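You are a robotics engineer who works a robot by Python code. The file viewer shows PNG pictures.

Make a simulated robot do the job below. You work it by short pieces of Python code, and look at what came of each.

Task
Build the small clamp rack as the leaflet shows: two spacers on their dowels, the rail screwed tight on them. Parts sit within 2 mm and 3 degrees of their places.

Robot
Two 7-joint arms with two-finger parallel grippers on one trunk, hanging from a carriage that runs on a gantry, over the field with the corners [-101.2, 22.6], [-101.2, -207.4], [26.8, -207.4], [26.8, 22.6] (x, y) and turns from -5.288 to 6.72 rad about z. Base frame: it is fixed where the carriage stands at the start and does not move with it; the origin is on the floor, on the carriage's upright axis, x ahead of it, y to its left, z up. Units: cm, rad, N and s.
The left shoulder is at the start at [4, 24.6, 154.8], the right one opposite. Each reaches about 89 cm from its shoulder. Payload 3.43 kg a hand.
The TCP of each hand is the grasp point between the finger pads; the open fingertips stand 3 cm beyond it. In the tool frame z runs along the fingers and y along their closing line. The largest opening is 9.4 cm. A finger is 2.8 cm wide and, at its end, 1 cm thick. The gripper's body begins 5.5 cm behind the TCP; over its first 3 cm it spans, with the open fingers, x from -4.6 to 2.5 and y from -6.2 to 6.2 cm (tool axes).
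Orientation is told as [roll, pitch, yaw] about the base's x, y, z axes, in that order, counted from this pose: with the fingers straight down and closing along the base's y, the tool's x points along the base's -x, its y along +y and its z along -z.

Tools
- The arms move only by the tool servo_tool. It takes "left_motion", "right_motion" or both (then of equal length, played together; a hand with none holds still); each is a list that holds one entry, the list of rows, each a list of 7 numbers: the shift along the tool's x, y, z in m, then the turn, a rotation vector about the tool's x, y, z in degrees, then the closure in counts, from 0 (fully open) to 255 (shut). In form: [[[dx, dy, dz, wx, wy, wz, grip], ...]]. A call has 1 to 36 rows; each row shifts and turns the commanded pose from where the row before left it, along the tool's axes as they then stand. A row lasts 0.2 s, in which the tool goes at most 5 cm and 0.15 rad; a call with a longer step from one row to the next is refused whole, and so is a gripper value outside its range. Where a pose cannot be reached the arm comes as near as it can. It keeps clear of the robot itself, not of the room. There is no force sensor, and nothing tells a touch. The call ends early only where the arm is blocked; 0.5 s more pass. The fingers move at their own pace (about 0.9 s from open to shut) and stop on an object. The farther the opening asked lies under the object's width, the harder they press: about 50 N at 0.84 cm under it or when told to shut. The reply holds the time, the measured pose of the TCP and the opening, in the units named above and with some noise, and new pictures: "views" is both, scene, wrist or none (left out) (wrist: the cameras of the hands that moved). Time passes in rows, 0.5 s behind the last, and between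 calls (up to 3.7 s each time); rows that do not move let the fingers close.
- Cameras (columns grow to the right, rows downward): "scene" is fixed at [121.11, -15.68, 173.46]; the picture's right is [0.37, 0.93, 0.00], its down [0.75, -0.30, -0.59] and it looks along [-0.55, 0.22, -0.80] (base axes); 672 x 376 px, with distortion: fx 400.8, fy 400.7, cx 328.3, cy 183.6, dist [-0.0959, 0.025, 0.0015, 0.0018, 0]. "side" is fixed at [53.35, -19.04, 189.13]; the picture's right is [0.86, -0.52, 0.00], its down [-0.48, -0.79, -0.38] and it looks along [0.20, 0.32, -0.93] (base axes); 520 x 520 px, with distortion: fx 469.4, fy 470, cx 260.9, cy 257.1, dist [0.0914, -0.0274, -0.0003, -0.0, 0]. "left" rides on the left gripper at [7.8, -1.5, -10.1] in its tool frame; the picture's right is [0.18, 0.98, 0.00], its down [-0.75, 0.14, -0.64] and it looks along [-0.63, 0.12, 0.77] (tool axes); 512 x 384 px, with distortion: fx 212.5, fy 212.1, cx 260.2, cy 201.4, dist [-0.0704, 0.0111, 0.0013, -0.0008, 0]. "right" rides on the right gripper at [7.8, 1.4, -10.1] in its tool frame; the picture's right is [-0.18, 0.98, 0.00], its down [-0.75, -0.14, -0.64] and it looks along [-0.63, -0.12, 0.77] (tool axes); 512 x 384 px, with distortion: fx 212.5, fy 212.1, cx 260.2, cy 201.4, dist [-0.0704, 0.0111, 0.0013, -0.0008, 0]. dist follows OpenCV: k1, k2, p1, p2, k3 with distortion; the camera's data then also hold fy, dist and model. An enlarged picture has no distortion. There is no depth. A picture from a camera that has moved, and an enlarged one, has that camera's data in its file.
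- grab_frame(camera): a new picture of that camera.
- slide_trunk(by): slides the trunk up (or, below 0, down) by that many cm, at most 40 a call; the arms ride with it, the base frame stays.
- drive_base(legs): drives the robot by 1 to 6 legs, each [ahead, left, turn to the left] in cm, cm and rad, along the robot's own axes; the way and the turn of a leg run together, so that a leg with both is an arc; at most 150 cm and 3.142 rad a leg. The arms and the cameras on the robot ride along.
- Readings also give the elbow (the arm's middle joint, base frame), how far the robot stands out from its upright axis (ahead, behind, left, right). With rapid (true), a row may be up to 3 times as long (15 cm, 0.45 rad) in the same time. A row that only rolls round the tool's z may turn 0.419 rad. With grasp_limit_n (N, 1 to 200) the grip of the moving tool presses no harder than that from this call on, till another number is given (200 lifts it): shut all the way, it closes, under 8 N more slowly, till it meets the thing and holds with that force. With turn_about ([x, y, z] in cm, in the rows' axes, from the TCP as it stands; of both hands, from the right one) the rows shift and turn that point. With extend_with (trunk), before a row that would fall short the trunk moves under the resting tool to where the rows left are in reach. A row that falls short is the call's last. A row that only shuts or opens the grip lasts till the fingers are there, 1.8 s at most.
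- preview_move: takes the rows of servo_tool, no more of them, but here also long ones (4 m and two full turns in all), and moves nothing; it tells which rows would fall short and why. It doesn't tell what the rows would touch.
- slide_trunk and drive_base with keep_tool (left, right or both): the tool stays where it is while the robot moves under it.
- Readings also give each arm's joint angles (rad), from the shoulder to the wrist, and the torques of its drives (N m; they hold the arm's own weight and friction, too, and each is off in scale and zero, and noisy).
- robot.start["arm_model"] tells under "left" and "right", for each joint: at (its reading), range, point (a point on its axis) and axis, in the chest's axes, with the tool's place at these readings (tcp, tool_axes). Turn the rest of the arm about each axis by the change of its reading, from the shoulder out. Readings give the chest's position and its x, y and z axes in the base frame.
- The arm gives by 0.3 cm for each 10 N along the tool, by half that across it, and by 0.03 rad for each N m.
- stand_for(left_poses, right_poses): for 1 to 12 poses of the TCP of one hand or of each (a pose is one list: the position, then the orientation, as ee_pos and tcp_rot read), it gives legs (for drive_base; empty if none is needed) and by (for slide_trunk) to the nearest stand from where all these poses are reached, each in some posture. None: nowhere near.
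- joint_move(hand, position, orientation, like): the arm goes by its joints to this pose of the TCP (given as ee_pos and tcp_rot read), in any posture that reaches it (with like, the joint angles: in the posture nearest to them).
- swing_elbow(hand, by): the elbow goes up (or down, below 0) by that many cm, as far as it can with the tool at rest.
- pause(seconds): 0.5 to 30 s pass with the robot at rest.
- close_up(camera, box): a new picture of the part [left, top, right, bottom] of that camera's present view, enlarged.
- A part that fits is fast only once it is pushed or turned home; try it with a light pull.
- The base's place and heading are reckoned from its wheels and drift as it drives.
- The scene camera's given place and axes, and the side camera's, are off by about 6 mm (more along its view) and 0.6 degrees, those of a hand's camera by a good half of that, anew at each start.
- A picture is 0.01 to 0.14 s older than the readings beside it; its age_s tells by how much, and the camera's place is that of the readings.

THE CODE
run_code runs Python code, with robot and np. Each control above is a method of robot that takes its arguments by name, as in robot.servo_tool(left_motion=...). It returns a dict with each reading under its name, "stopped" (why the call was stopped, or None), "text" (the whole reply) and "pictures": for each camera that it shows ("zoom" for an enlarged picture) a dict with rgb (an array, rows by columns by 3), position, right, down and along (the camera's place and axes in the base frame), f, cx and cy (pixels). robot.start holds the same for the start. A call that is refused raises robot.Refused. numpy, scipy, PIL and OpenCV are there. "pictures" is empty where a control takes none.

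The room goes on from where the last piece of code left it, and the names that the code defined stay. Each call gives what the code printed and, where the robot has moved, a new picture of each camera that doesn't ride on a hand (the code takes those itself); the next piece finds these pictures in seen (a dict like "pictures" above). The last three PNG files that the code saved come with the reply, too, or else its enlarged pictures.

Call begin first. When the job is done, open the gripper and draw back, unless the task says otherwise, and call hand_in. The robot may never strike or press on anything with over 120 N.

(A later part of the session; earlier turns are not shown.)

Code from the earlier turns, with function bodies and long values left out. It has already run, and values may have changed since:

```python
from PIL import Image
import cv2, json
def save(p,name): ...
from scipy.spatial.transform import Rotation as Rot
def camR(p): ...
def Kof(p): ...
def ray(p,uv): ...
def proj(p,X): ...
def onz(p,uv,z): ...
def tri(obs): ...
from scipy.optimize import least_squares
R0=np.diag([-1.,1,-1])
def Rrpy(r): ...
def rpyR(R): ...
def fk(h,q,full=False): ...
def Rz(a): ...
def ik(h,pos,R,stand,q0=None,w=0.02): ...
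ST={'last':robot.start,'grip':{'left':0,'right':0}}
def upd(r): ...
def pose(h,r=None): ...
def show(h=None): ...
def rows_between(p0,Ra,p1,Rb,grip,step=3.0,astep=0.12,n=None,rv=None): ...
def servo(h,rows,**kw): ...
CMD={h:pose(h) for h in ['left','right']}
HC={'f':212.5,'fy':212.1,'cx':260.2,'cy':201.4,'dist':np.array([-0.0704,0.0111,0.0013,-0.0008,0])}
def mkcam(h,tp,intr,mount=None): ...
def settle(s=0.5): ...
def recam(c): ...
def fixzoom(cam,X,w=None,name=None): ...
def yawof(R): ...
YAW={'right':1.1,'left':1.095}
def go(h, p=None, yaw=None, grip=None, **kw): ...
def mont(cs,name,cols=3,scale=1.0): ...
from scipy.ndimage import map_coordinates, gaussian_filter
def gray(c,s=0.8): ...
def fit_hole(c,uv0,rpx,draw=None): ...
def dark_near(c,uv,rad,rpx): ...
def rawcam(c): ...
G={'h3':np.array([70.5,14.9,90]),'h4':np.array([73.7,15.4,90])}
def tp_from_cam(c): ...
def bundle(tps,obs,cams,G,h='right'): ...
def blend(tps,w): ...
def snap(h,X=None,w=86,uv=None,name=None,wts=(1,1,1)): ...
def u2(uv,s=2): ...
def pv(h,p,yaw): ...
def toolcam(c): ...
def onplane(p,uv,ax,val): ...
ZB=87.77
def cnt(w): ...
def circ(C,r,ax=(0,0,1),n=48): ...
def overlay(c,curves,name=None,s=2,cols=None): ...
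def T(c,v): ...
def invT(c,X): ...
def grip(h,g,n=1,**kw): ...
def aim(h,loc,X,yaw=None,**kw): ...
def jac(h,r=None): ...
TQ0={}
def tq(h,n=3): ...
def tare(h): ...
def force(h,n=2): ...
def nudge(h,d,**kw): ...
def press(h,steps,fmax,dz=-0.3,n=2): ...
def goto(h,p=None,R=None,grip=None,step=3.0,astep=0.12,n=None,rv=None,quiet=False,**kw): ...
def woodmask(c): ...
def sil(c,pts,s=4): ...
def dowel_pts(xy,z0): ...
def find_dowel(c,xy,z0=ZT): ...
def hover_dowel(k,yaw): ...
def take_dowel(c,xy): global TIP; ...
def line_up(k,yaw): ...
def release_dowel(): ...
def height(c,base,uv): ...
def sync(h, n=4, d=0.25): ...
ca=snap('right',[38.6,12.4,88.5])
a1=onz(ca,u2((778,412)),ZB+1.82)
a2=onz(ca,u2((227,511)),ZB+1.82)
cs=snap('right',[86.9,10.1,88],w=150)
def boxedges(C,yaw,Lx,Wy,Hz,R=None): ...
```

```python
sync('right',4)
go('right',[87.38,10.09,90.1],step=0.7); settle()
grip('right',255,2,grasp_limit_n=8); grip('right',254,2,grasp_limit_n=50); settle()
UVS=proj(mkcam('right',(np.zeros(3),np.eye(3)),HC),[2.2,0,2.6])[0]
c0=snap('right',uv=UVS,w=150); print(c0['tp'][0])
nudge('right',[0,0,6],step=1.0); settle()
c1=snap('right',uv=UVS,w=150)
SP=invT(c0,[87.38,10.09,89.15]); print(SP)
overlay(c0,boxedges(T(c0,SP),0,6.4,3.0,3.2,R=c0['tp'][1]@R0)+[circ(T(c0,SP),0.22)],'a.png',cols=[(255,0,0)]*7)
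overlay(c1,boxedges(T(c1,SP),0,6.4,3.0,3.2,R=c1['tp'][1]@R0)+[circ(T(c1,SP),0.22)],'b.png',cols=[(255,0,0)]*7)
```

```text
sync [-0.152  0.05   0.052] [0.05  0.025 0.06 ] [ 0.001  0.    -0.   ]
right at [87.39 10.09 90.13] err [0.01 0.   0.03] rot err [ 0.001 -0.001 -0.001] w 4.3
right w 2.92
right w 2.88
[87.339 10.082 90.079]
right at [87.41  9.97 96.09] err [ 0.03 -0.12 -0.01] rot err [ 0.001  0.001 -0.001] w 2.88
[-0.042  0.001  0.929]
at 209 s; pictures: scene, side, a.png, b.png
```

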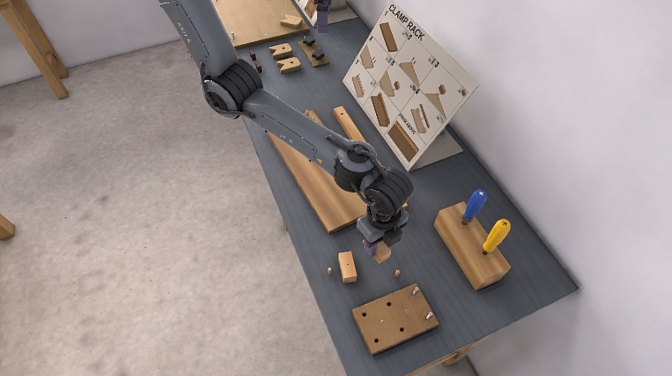

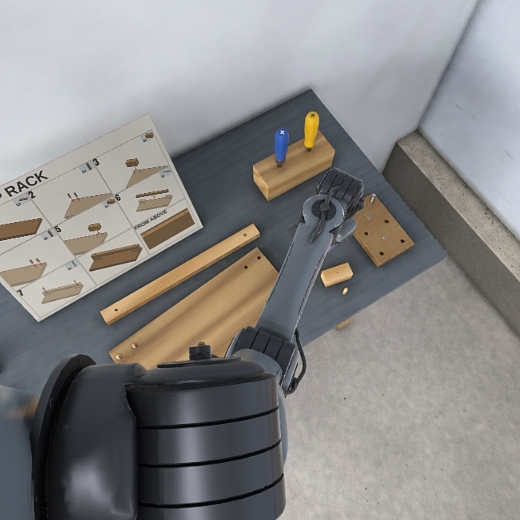

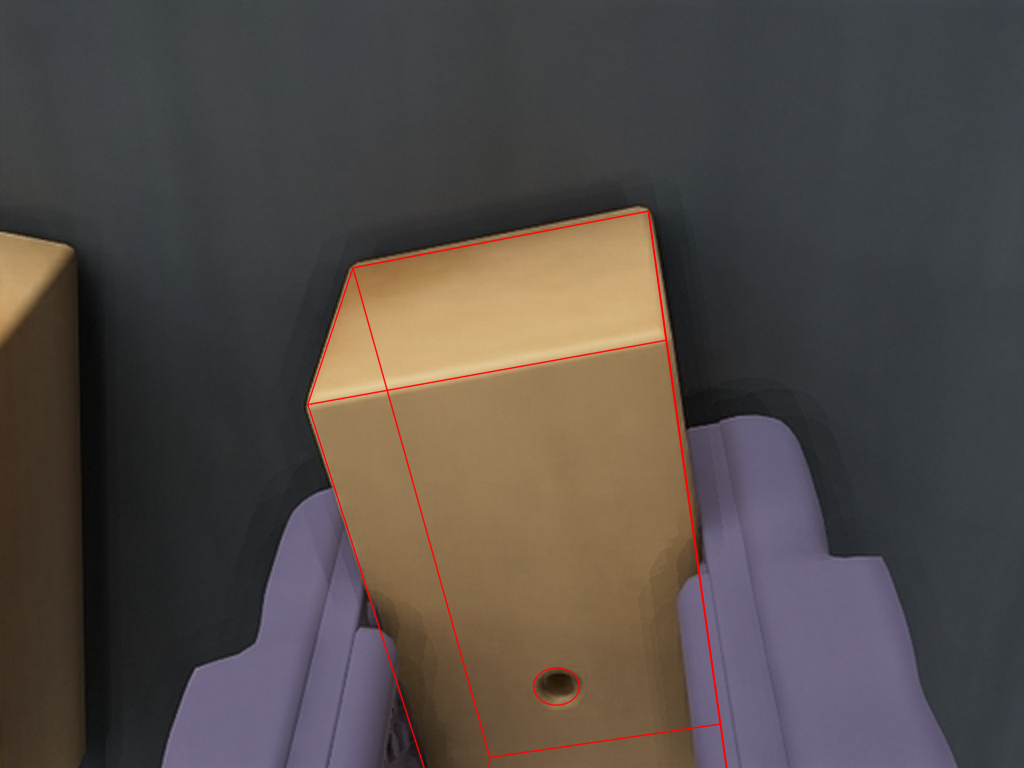

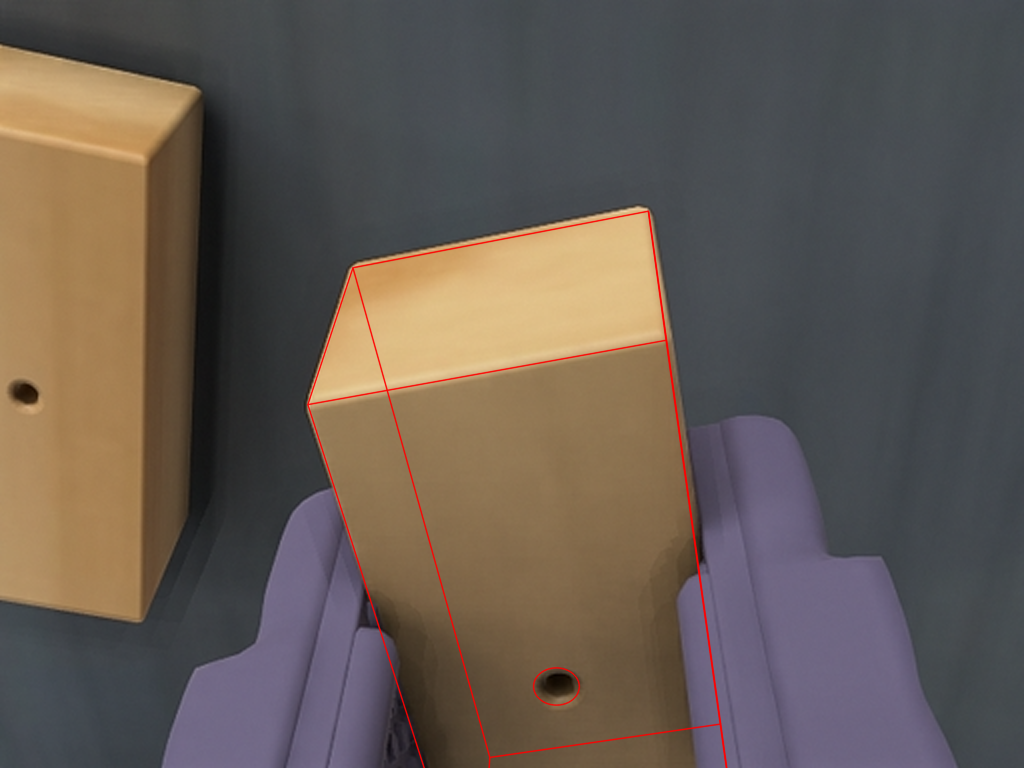

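```python
SP=np.array([-0.025,0.012,0.93]); SPB=SP+[0,0,3.2]
def edgefit(c,segs,x0,model,rad=10,iters=3,pol=None):
    # model(x)->list of (A,B) 3D segments; fits x to the strongest nearby image edges
    a=cv2.GaussianBlur(c['rgb'].astype(np.float32),(0,0),1.0); x=np.array(x0,float); H,W=a.shape[:2]
    for it in range(iters):
        obs=[]
        for si,(A,B) in enumerate(model(x)):
            ts=np.linspace(0,1,segs); P=np.outer(1-ts,A)+np.outer(ts,B); uv=proj(c,P); d=uv[-1]-uv[0]; nrm=np.array([-d[1],d[0]])/np.linalg.norm(d)
            rr=np.arange(-rad,rad+.01,0.25)
            for t,p in zip(ts,uv):
                if not(rad+2<p[0]<W-rad-2 and rad+2<p[1]<H-rad-2): continue
                xs=p[0]+rr*nrm[0];ys=p[1]+rr*nrm[1]
                v=np.stack([map_coordinates(a[...,k],[ys,xs],order=1) for k in range(3)],1); g=np.linalg.norm(np.gradient(v,axis=0),axis=1)
                k=g.argmax()
                if g[k]>0.8: obs.append((si,t,np.array([xs[k],ys[k]]),nrm))
        def f(x):
            m=model(x); P=np.array([(1-t)*np.array(m[si][0])+t*np.array(m[si][1]) for si,t,_,_ in obs]); uv=proj(c,P)
            return np.array([np.dot(u-o[2],o[3]) for u,o in zip(uv,obs)])
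        s=least_squares(f,x,loss='cauchy',f_scale=0.7,diff_step=None,x_scale=1.0); x=s.x; rad=max(3,rad/2)
    return x,float(np.median(np.abs(s.fun))),len(obs)
def Lcorner(x,l1=4,l2=4):
    C=np.array([x[0],x[1],ZB]);u=Rz(x[2])[:,0];v=Rz(x[2])[:,1]
    return [(C+0.3*u,C+l1*u),(C-0.3*v,C-l2*v)]
x0=[35.2,14.5,0.112]
xc,e,n=edgefit(ca,40,x0,lambda x:Lcorner(x,6,4)); print(xc,e,n)
for a in (a1,a2): print(Rz(xc[2]).T@(a-[xc[0],xc[1],0]))
mid=(a1+a2)/2; DL=Rz(xc[2]).T@(mid-[xc[0],xc[1],0]); print(DL)
go('right',[70,10,97],quiet=True)
aim('right',SPB,[mid[0],mid[1],ZB+5],xc[2]); aim('right',SPB,[mid[0],mid[1],ZB+2.6],step=0.8); sync('right'); settle()
c=snap('right',uv=UVS+[0,-12],w=190)
x1,e,n=edgefit(c,40,xc,lambda x:Lcorner(x,1.5,6)); print(x1,e,n)
overlay(c,boxedges(T(c,SP),0,6.4,3.0,3.2,R=c['tp'][1]@R0)+[list(s) for s in Lcorner(x1,6,6)],'a.png',cols=[(255,0,0)]*6+[(0,255,0)]*2)
z=fixzoom('scene',[38.6,12.2,91],name='b.png')
```

```text
[35.233 14.557  0.113] 0.23619159183380323 80
[ 1.272 -2.534 89.59 ]
[ 5.134 -2.522 89.59 ]
[ 3.203 -2.528 89.59 ]
right at [38.8  12.32 96.92] err [ 0.123 -0.072  0.02 ] rot err [-0.     0.003  0.002] w 2.88
right at [38.7  12.29 94.48] err [ 0.023 -0.102 -0.02 ] rot err [-0.001  0.005  0.002] w 2.88
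sync [ 0.045 -0.085 -0.107] [0.082 0.049 0.047] [0.    0.005 0.002]
[35.27  14.618  0.11 ] 0.2173147276028649 80
at 217 s; pictures: scene, side, a.png, b.png
```

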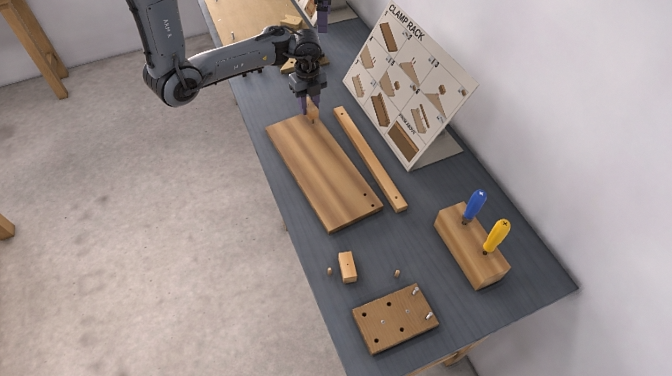

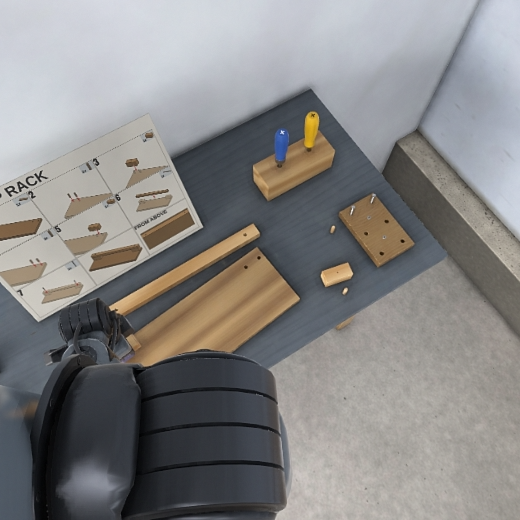

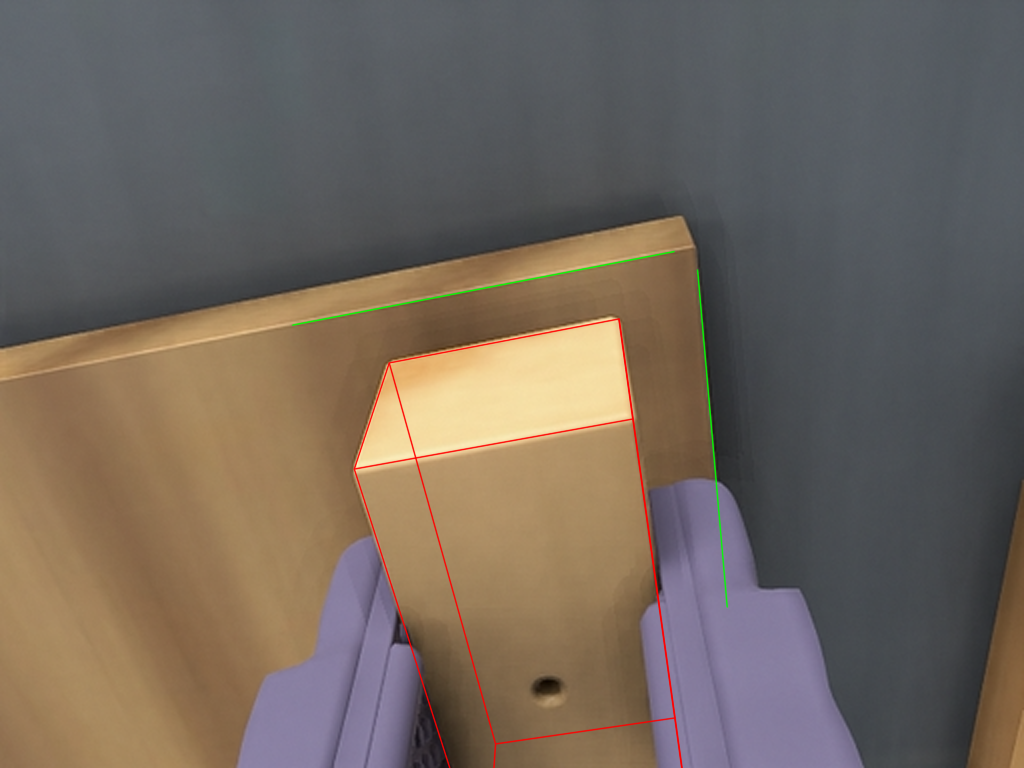

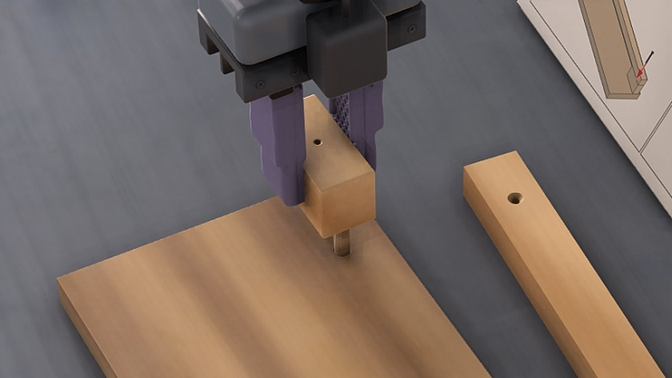

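```python
tg=np.array([x1[0]-0.03,x1[1],0])+Rz(0.112)@[3.2,-2.525,0]; d=tg-T(c,SPB); print(tg,d,mid)
nudge('right',[d[0],d[1],-0.45],n=3); tare('right')
c=snap('right',uv=UVS+[0,-12],w=190)
x1,e,n=edgefit(c,40,xc,lambda x:Lcorner(x,1.5,6)); tg=np.array([x1[0]-0.03,x1[1],0])+Rz(0.112)@[3.2,-2.525,0]; d=tg-T(c,SPB); print(x1,d,T(c,SPB))
nudge('right',[d[0]*.7,d[1]*.7,0],n=1)
press('right',6,9,dz=-0.25,n=1)
c=snap('right',uv=UVS+[0,-12],w=190); print(T(c,SPB))
overlay(c,boxedges(T(c,SP),0,6.4,3.0,3.2,R=c['tp'][1]@R0)+[list(s) for s in Lcorner(x1,6,6)],'a.png',cols=[(255,0,0)]*6+[(0,255,0)]*2)
z=fixzoom('scene',[38.6,12.2,91],name='b.png')
```

```text
[38.703 12.466  0.   ] [ -0.05    0.176 -90.237] [38.701 12.407 89.59 ]
right at [38.76 12.56 93.97] err [0.087 0.076 0.028] rot err [0.001 0.005 0.002] w 2.88
[35.225 14.639  0.111] [ -0.092  -0.06  -89.783] [38.749 12.548 89.783]
right at [38.63 12.48 93.96] err [0.022 0.038 0.017] rot err [0.001 0.005 0.002] w 2.88
cmd z 93.69 meas [38.72 12.35 93.76] lag 0.07 F [ 0.29  0.37  0.19 -0.03  0.21  0.02] w 2.88
cmd z 93.44 meas [38.62 12.47 93.48] lag 0.04 F [ 0.07  0.27 -0.5  -0.03  0.08 -0.03] w 2.88
cmd z 93.19 meas [38.77 12.56 93.25] lag 0.06 F [ 1.57  0.14  1.37 -0.05  0.08 -0.2 ] w 2.88
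cmd z 92.94 meas [38.73 12.43 93.46] lag 0.52 F [ 2.64 -0.2   7.35 -0.25 -0.36 -0.27] w 2.88
[38.694 12.435 89.083]
at 225 s; pictures: scene, side, a.png, b.png
```

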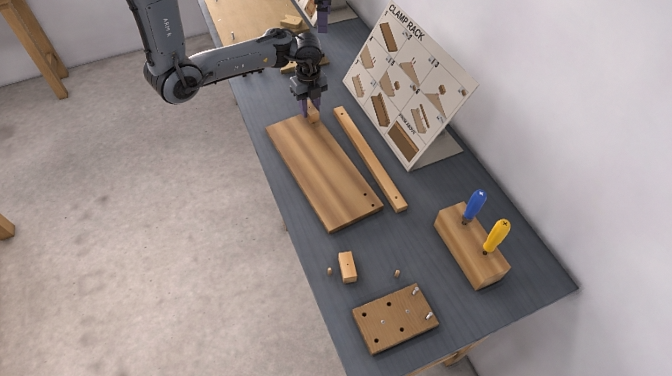

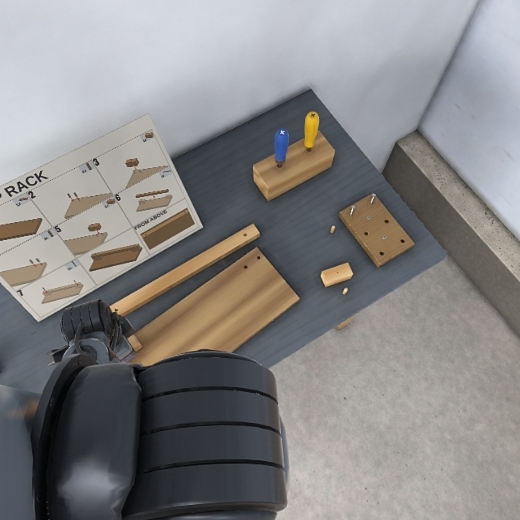

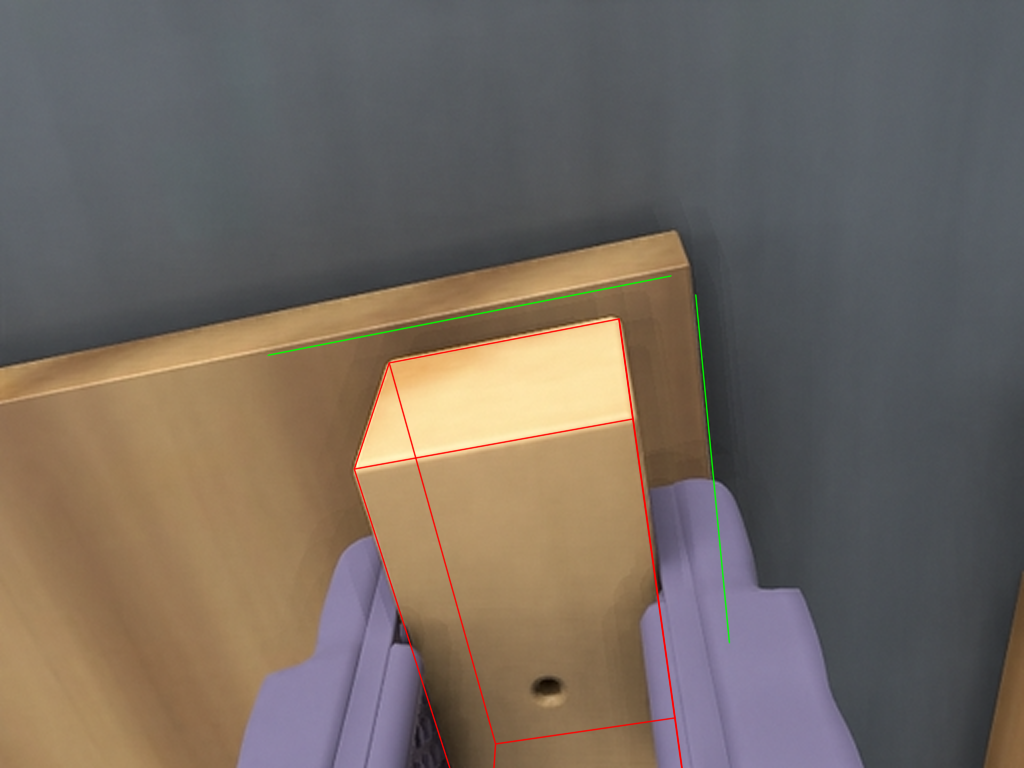

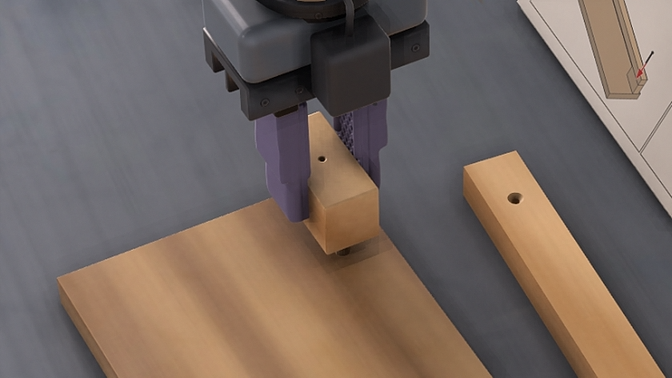

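```python
press('right',8,38,dz=-0.3,n=1)
c=snap('right',uv=UVS+[0,-12],w=190,wts=(1,1,0)); print(T(c,SPB))
overlay(c,boxedges(T(c,SP),0,6.4,3.0,3.2,R=c['tp'][1]@R0)+[list(s) for s in Lcorner(x1,6,6)],'a.png',cols=[(255,0,0)]*6+[(0,255,0)]*2)
z=fixzoom('scene',[38.6,12.2,91],name='b.png')
```

```text
cmd z 92.64 meas [38.62 12.53 93.13] lag 0.49 F [ 3.51 -1.68 11.6  -0.05  0.36 -0.16] w 2.88
cmd z 92.34 meas [38.7  12.45 93.05] lag 0.71 F [ 3.85 -4.31 17.45 -0.21  0.34 -0.21] w 2.88
cmd z 92.04 meas [38.66 12.59 92.88] lag 0.84 F [ 3.49 -6.68 24.09 -0.2  -0.35 -0.23] w 2.88
cmd z 91.74 meas [38.73 12.46 92.86] lag 1.12 F [ 2.4  -5.53 28.06 -0.25 -0.2  -0.19] w 2.88
cmd z 91.44 meas [38.65 12.61 92.76] lag 1.32 F [ 2.55 -7.64 32.78 -0.35 -0.06 -0.16] w 2.88
[38.704 12.621 88.64 ]
at 230 s; pictures: scene, side, a.png, b.png
```

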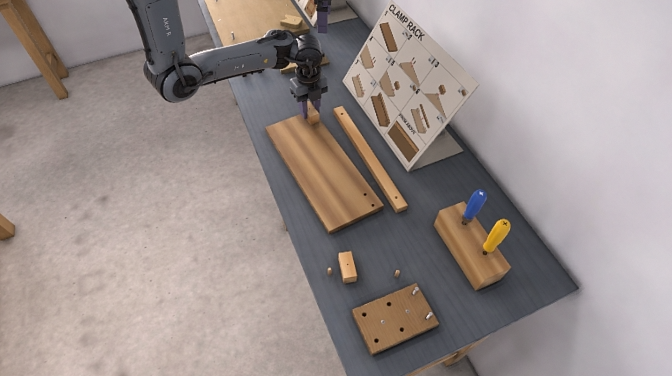

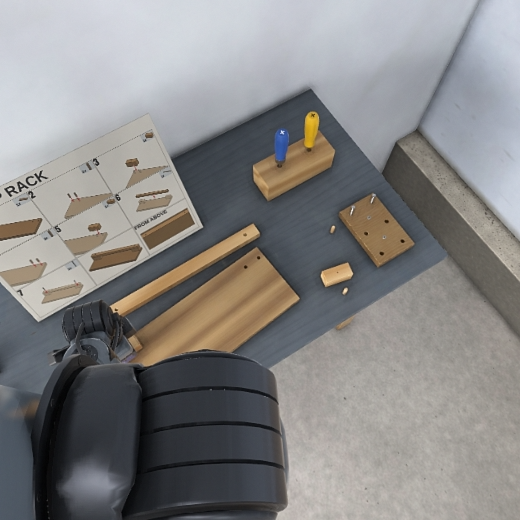

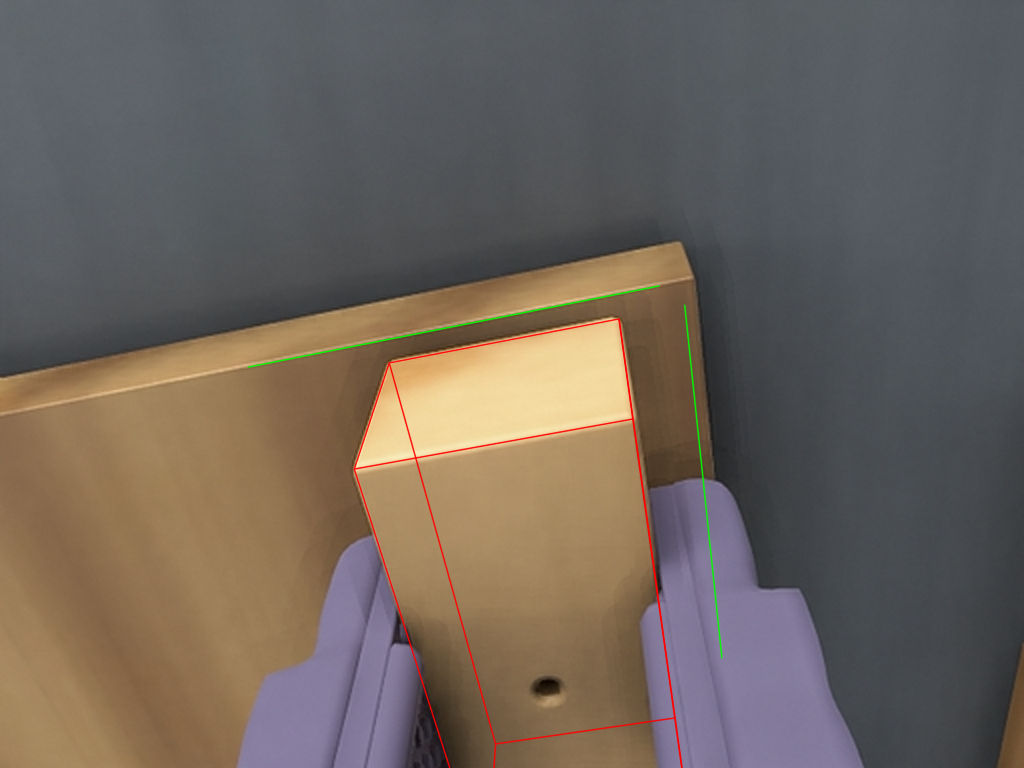

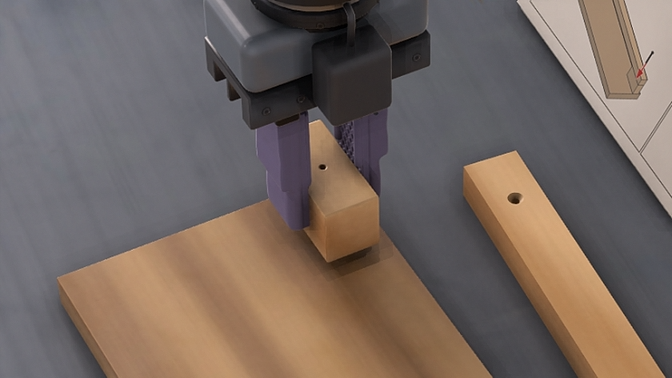

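```python
def unload(h='right'):
    z=pose(h)[0][2]; nudge(h,[0,0,z-CMD[h][0][2]-0.05],n=4,quiet=True)
unload(); grip('right',cnt(4.6),2); nudge('right',[0,0,3.4],step=0.8); settle()
c=snap('right',[38.2,12.45,91],w=170)
overlay(c,boxedges([38.7,12.5,91.85],0.112,6.4,3.0,3.2),'a.png',cols=[(255,0,0)]*6)
grip('right',255,2); go('right',[38.7,12.5,95.1],step=0.4); tare('right')
press('right',12,62,dz=-0.3,n=1)
z=fixzoom('scene',[38.6,12.2,91],name='b.png')
```

```text
right w 4.57
right at [38.5  12.55 96.25] err [-0.108  0.108  0.14 ] rot err [-0.     0.002 -0.003] w 4.57
right w 0.0
right at [38.65 12.53 95.15] err [-0.05  0.03  0.05] rot err [-0.002  0.002 -0.003] w 0.0
cmd z 94.80 meas [38.54 12.44 94.91] lag 0.11 F [-0.19  1.57 -1.   -0.25 -0.07  0.01] w 0.0
cmd z 94.50 meas [38.54 12.44 94.91] lag 0.41 F [-1.69 -2.07  8.54  0.16  0.03 -0.04] w 0.0
cmd z 94.20 meas [38.54 12.45 94.9 ] lag 0.70 F [-0.82 -2.85 15.72 -0.17 -0.   -0.02] w 0.0
cmd z 93.90 meas [38.55 12.46 94.9 ] lag 1.00 F [-0.7  -5.52 24.05 -0.17 -0.21  0.01] w 0.0
cmd z 93.60 meas [38.55 12.46 94.89] lag 1.29 F [ 0.34 -7.51 32.22 -0.18 -0.06  0.01] w 0.0
cmd z 93.30 meas [38.55 12.67 94.75] lag 1.45 F [ 0.66 -9.14 37.34 -0.16 -0.15  0.01] w 0.0
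cmd z 93.00 meas [38.66 12.59 94.61] lag 1.61 F [ 1.12 -8.72 40.77 -0.44 -0.01  0.01] w 0.0
cmd z 92.70 meas [38.71 12.62 94.67] lag 1.97 F [  1.59 -10.13  46.32  -0.45  -0.23   0.02] w 0.0
cmd z 92.40 meas [38.7  12.54 94.45] lag 2.05 F [  1.86 -10.81  51.18  -0.55  -0.22   0.  ] w 0.0
at 248 s; pictures: scene, side, a.png, b.png
```

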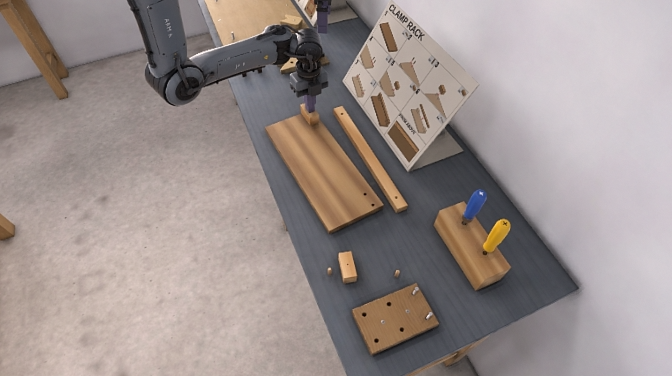

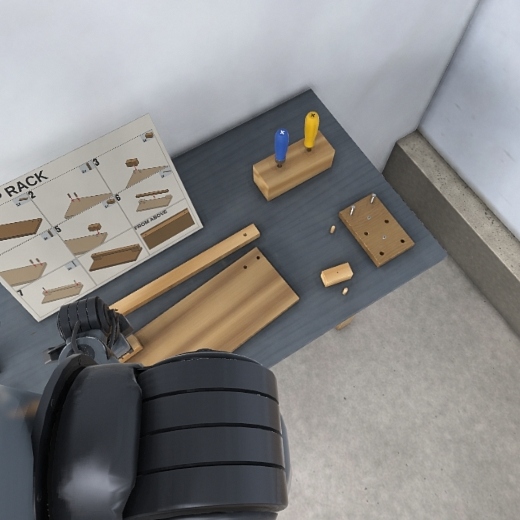

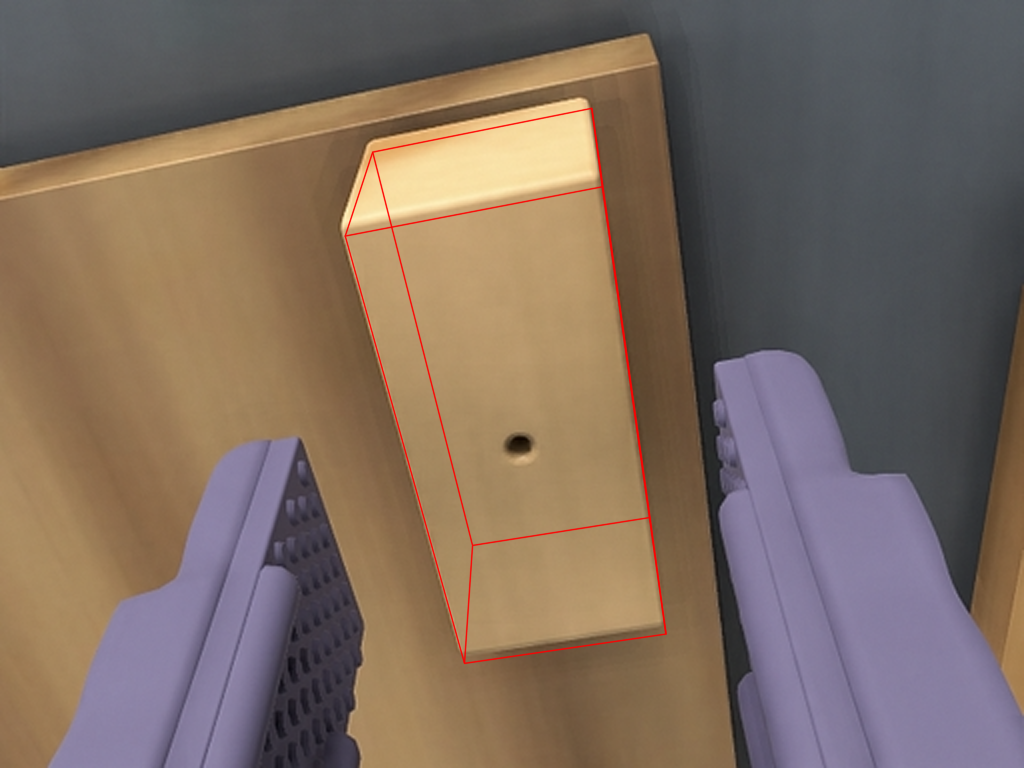

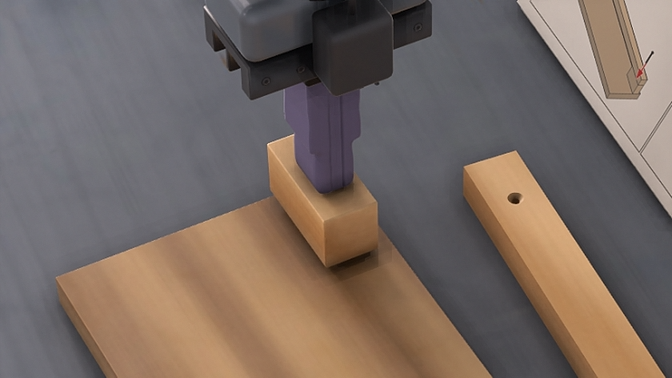

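```python
press('right',6,85,dz=-0.2,n=1)
z=fixzoom('scene',[38.6,12.2,91],name='b.png')
```

```text
STOPPED: stopped in row 2 (right hand): the arm was blocked; the commanded pose is now the measured one
!! clock: 248.9
left_ee_pos: [18.97, 25.14, 109.06]
left_tcp_rot: [0.0, 0.002, 1.095]
left_grip_width: 9.42
left_joint angles: [-0.478, -0.065, 0.005, 2.271, -0.248, -1.798, 0.208]
left_joint torques: [1.53, -0.76, -0.39, 7.67, 0.03, 0.0, -0.04]
left_elbow: [2.15, -6.57, 123.23]
right_ee_pos: [38.47, 12.73, 94.4]
right_tcp_rot: [-0.007, 0.002, 0.108]
right_grip_width: 0.0
right_joint angles: [-0.169, 0.066, -0.883, 1.614, 0.67, -1.433, 1.203]
right_joint torques: [2.67, -6.77, -2.17, 9.37, 0.11, 0.05, -0.08]
right_elbow: [48.05, -19.78, 120.9]
right joints allow a turn about the tool's z of: [1.222, -6.283]
trunk travel left (down, up): [-78.1, 0.0]
robot x, y, heading: [26.14, -9.07, 1.095]
stands out: [31.6, 14.9, 30.7, 32.1]
chest position: [26.17, -9.01, 154.61]
chest axes: [[0.458, 0.8889, 0.0001], [-0.8889, 0.458, -0.0001], [-0.0001, -0.0001, 1.0]]
stopped in row 2 (right hand): the arm was blocked; the commanded pose is now the measured one
Traceback (most recent call last):
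  File "code26", line 4, in press
    nudge(h,[0,0,dz],n=2,quiet=True); F=force(h,n); p=pose(h)[0]
    ~~~~~^^^^^^^^^^^^^^^^^^^^^^^^^^^
  File "code25", line 15, in nudge
    def nudge(h,d,**kw): return go(h,CMD[h][0]+np.array(d,float),**kw)
                                ~~^^^^^^^^^^^^^^^^^^^^^^^^^^^^^^^^^^^^
  File "code13", line 10, in go
    r=goto(h,p,Rb,grip=grip,rv=rv,**kw); YAW[h]=yaw; return r
  File "code29", line 12, in goto
    print('!!',r['text']); CMD[h]=(pm,Rm); YAW[h]=YAW[h]+((rpyR(Rm)[2]-YAW[h]+np.pi)%(2*np.pi)-np.pi); raise RuntimeError('move fell short')
                                                                                                       ^^^^^^^^^^^^^^^^^^^^^^^^^^^^^^^^^^^^^
RuntimeError: move fell short
at 249 s; pictures: scene, side
```

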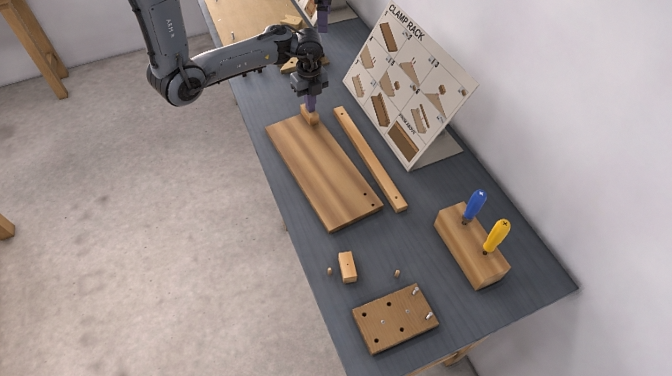

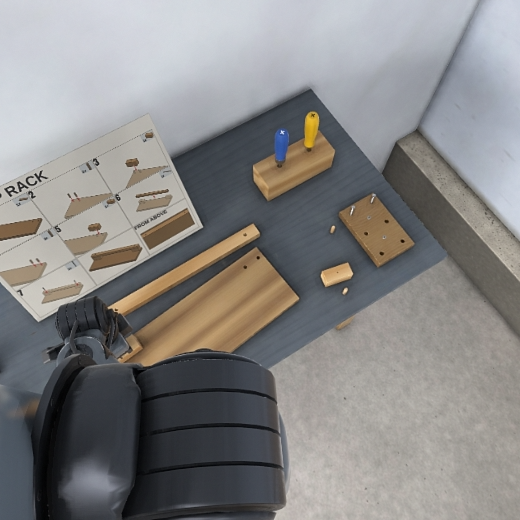

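```python
CMD['right']=(pose('right')[0],pose('right')[1]); YAW['right']=0.11
go('right',[38.62,12.5,94.9],step=0.4); sync('right',4,0.15); tare('right')
z=fixzoom('scene',[38.6,12.2,91],name='a.png')
go('right',[38.62,12.5,93.2],n=4,quiet=True); d=tq('right',3)-TQ0['right']; J=jac('right')
print('lag',pose('right')[0]-CMD['right'][0],'dtau',d,'Jz',J[2],'ratio',-d/J[2])
```

```text
right at [38.62 12.24 94.92] err [ 0.   -0.26  0.02] rot err [ 0.005  0.001 -0.001] w 0.0
sync [ 0.088 -0.03  -0.025] [0.058 0.052 0.048] [ 0.005  0.003 -0.002]
lag [-0.02  0.07  1.03] dtau [-4.28   4.217  0.707 -8.78  -0.497  1.353  0.02 ] Jz [ 0.208 -0.232 -0.028  0.337 -0.     0.     0.   ] ratio [     20.599      18.184      25.329      26.063   -4912.775   -4223.738 -766438.878]
at 256 s; pictures: scene, side, a.png
```

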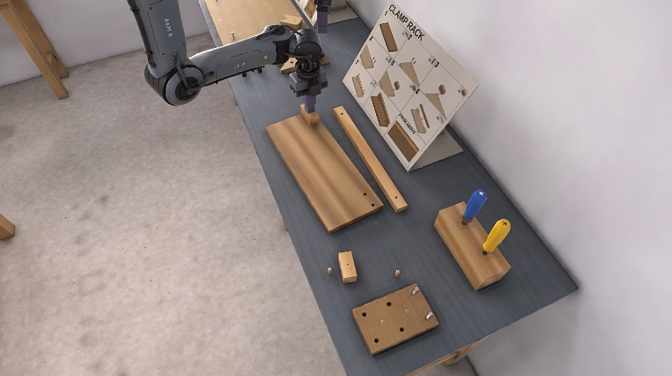

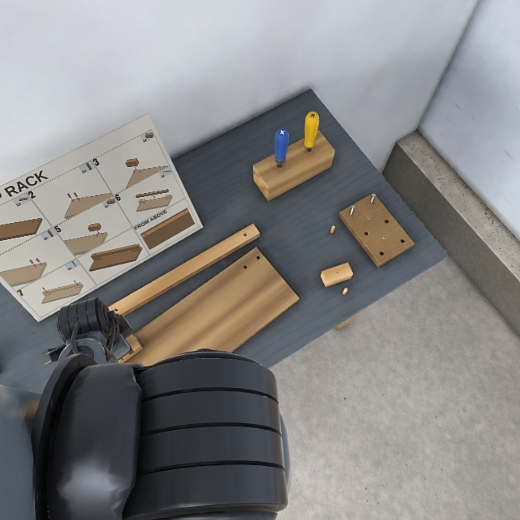

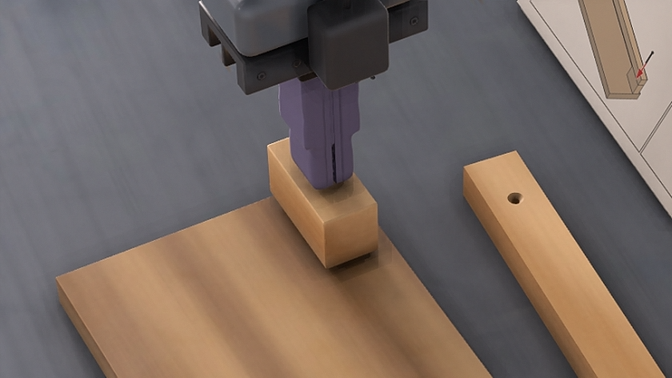

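```python
def push_to(h,z,n=3,hold=1):
    p0,Ra=CMD[h]; p=np.array([p0[0],p0[1],z]); rows=rows_between(p0,Ra,p,Ra,ST['grip'][h],n=n)+[[0,0,0,0,0,0,float(ST['grip'][h])]]*hold
    r=servo(h,rows); pm,Rm=pose(h)
    if r.get('stopped'): CMD[h]=(pm,Rm)
    else: CMD[h]=(p,Ra)
    print('meas',pm,'lag',pm[2]-CMD[h][0][2],'F',force(h,0)); return r
r=push_to('right',91.0,n=3,hold=0)
z=fixzoom('scene',[38.6,12.2,91],name='a.png')
```

```text
STOPPED: stopped in row 3 (right hand): the arm was blocked; the commanded pose is now the measured one
meas [38.27 12.64 94.1 ] lag 0.0 F [ 0.028 -1.441  1.139  0.129 -0.443 -0.021]
at 257 s; pictures: scene, side, a.png
```

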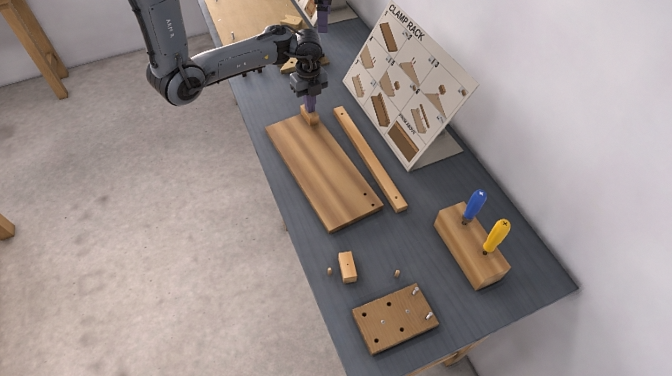

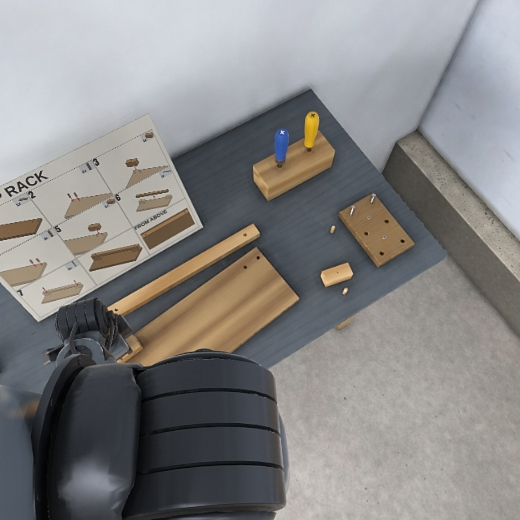

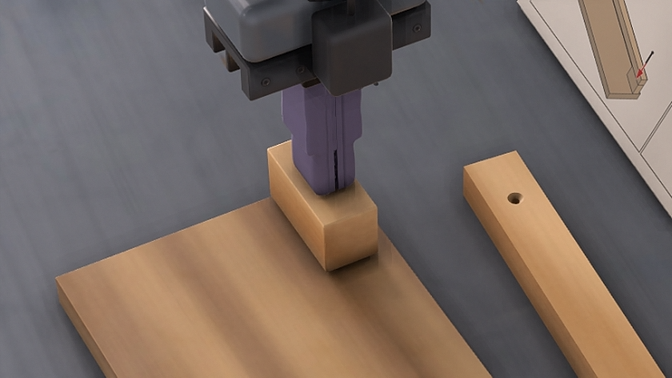

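```python
CMD['right']=(pose('right')[0],pose('right')[1]); YAW['right']=0.11
go('right',[38.5,12.5,96.5],step=0.8)
go('right',[39.5,4.5,94.5],1.68,grip=0,astep=0.14); sync('right'); settle(); show('right')
cg=snap('right',[38.8,11,89],w=110)
def spacer_model(x):  # x,y,yaw,ztop : top face and near bottom edge
    e=boxedges([x[0],x[1],x[3]],x[2],6.4,3.0,3.2); k=e[0]; return [(k[i]+(k[i+1]-k[i])*0.08,k[i]+(k[i+1]-k[i])*0.92) for i in range(4)]
overlay(cg,boxedges([38.62,12.48,90.97],0.112,6.4,3.0,3.2),'a.png',cols=[(255,0,0)]*6)
Image.fromarray(cv2.resize(cg['rgb'],None,fx=2,fy=2,interpolation=cv2.INTER_CUBIC)).save('b.png')
```

```text
right at [38.63 12.5  96.82] err [0.13 0.   0.32] rot err [ 0.001  0.001 -0.   ] w 0.01
right at [39.47  4.42 94.64] err [-0.03 -0.08  0.14] rot err [0.003 0.001 0.003] w 9.37
sync [-0.027 -0.005  0.117] [0.053 0.045 0.04 ] [ 0.002  0.001 -0.001]
right [39.45, 4.47, 94.69] [0.001, -0.002, 1.678] w 9.37 q [-0.274, 0.346, -0.883, 1.843, 0.005, -1.401, 0.342] tq [1.11, -2.16, -1.51, 9.15, 0.18, 0.01, -0.05]
t 263.2 chest [26.22, -8.92, 154.87] base [26.15, -9.1, 1.095]
at 263 s; pictures: scene, side, a.png, b.png
```

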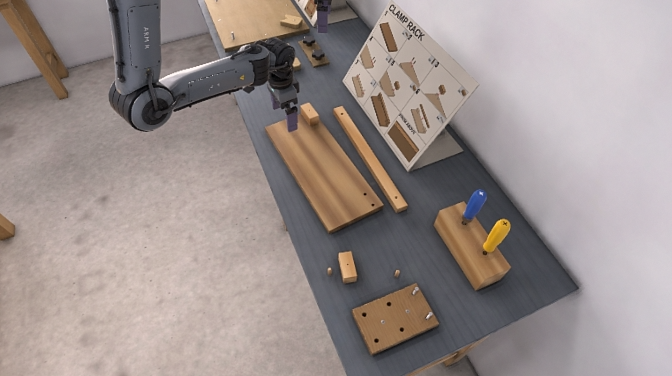

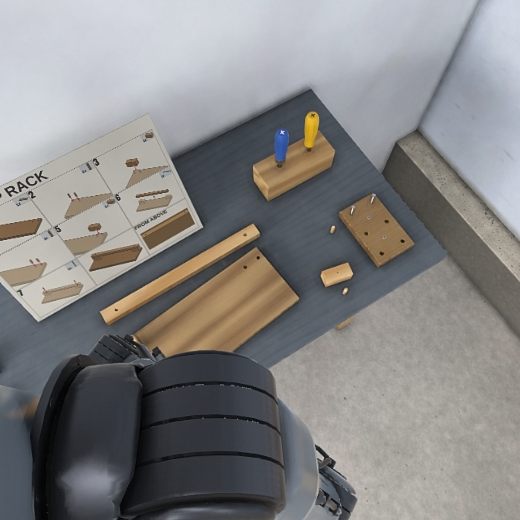

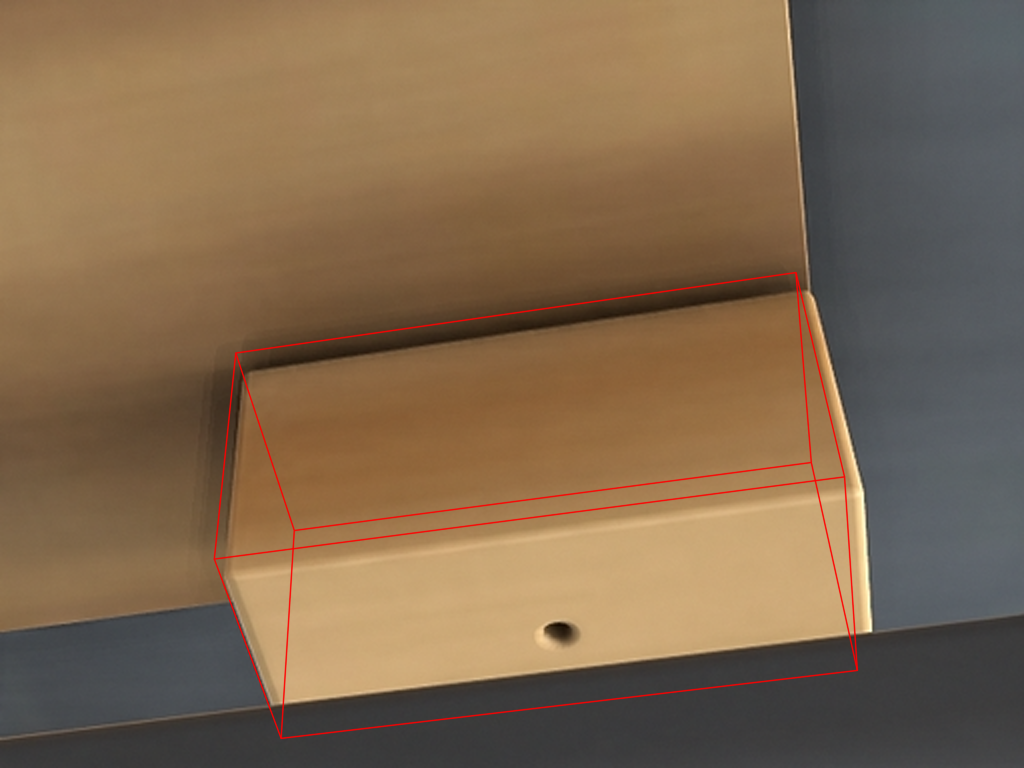

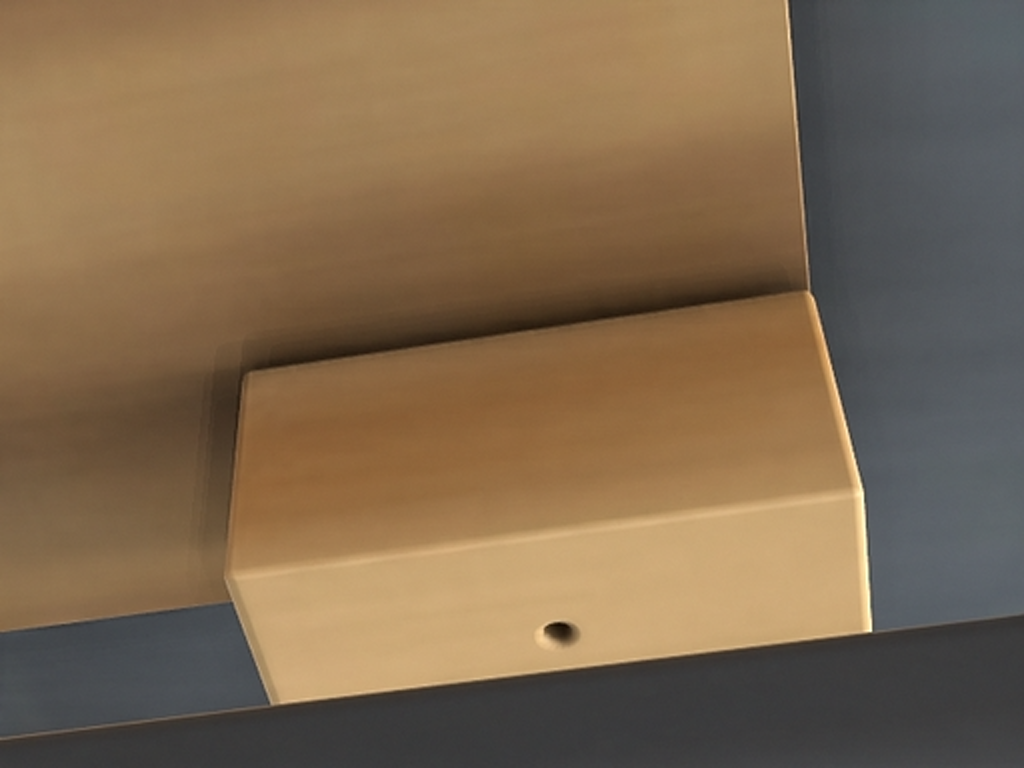

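```python
def Lc2(x):
    C=np.array([x[0],x[1],ZB]);u=Rz(x[2])[:,0];v=Rz(x[2])[:,1]
    return [(C+7.0*u,C+9.2*u),(C-4.3*v,C-7.5*v)]
xb,e,n=edgefit(cg,40,[35.02,14.62,0.112],Lc2,rad=12); print(xb,e,n)
cen=np.array([xb[0],xb[1],0])+Rz(xb[2])@[3.2,-2.525,0]; print(cen, height(cg,cen,u2((558,635))))
u=Rz(xb[2])[:,0];v=Rz(xb[2])[:,1]
for uv in [(260,370),(790,293)]:
    o,w=ray(cg,u2(uv)); t=(np.dot(cen-1.5*v-o,v))/np.dot(w,v); print('bottom edge',o+t*w)
overlay(cg,boxedges([cen[0],cen[1],90.97],xb[2],6.4,3.0,3.2)+[list(s) for s in Lc2(xb)],'a.png',cols=[(255,0,0)]*6+[(0,255,0)]*2)
```

```text
[34.985 14.716  0.115] 0.23705454955859073 70
[38.454 12.575  0.   ] [38.485 12.575 91.161]
bottom edge [41.679 11.437 87.995]
bottom edge [35.694 10.746 87.989]
at 263 s; pictures: a.png
```

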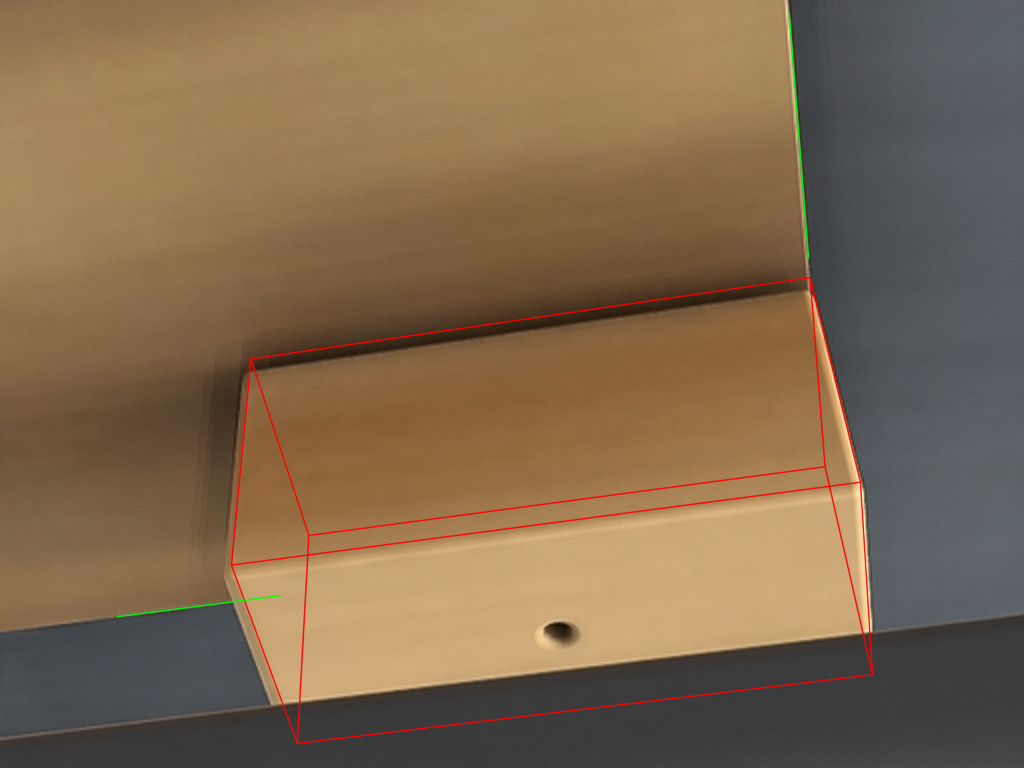

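```python
go('right',[39.5,4.5,96],quiet=True); go('right',[38.48,12.55,96],0.113,grip=255,astep=0.14); go('right',[38.48,12.55,94.6],step=0.5); sync('right',4,0.15); tare('right')
go('right',[38.48,12.55,92.4],n=5); print(force('right',1))
r=push_to('right',90.7,n=1,hold=0)
z=fixzoom('scene',[38.6,12.2,91],name='a.png')
```

```text
right at [38.65 12.61 96.  ] err [0.17 0.06 0.  ] rot err [-0.001  0.006 -0.001] w 0.01
right at [38.52 12.6  94.61] err [0.04 0.05 0.01] rot err [-0.002  0.004  0.001] w 0.01
sync [ 0.063 -0.01  -0.007] [0.083 0.042 0.051] [-0.001  0.004  0.   ]
right at [38.53 12.41 94.1 ] err [ 0.05 -0.14  1.7 ] rot err [-0.003  0.003 -0.001] w 0.01
[  4.501 -11.023  47.984  -0.53    0.123   0.051]
STOPPED: stopped in row 1 (right hand): the arm was blocked; the commanded pose is now the measured one
meas [38.45 12.67 94.15] lag 0.0 F [ 1.318 -0.28   2.092  0.055 -0.337  0.009]
at 273 s; pictures: scene, side, a.png
```

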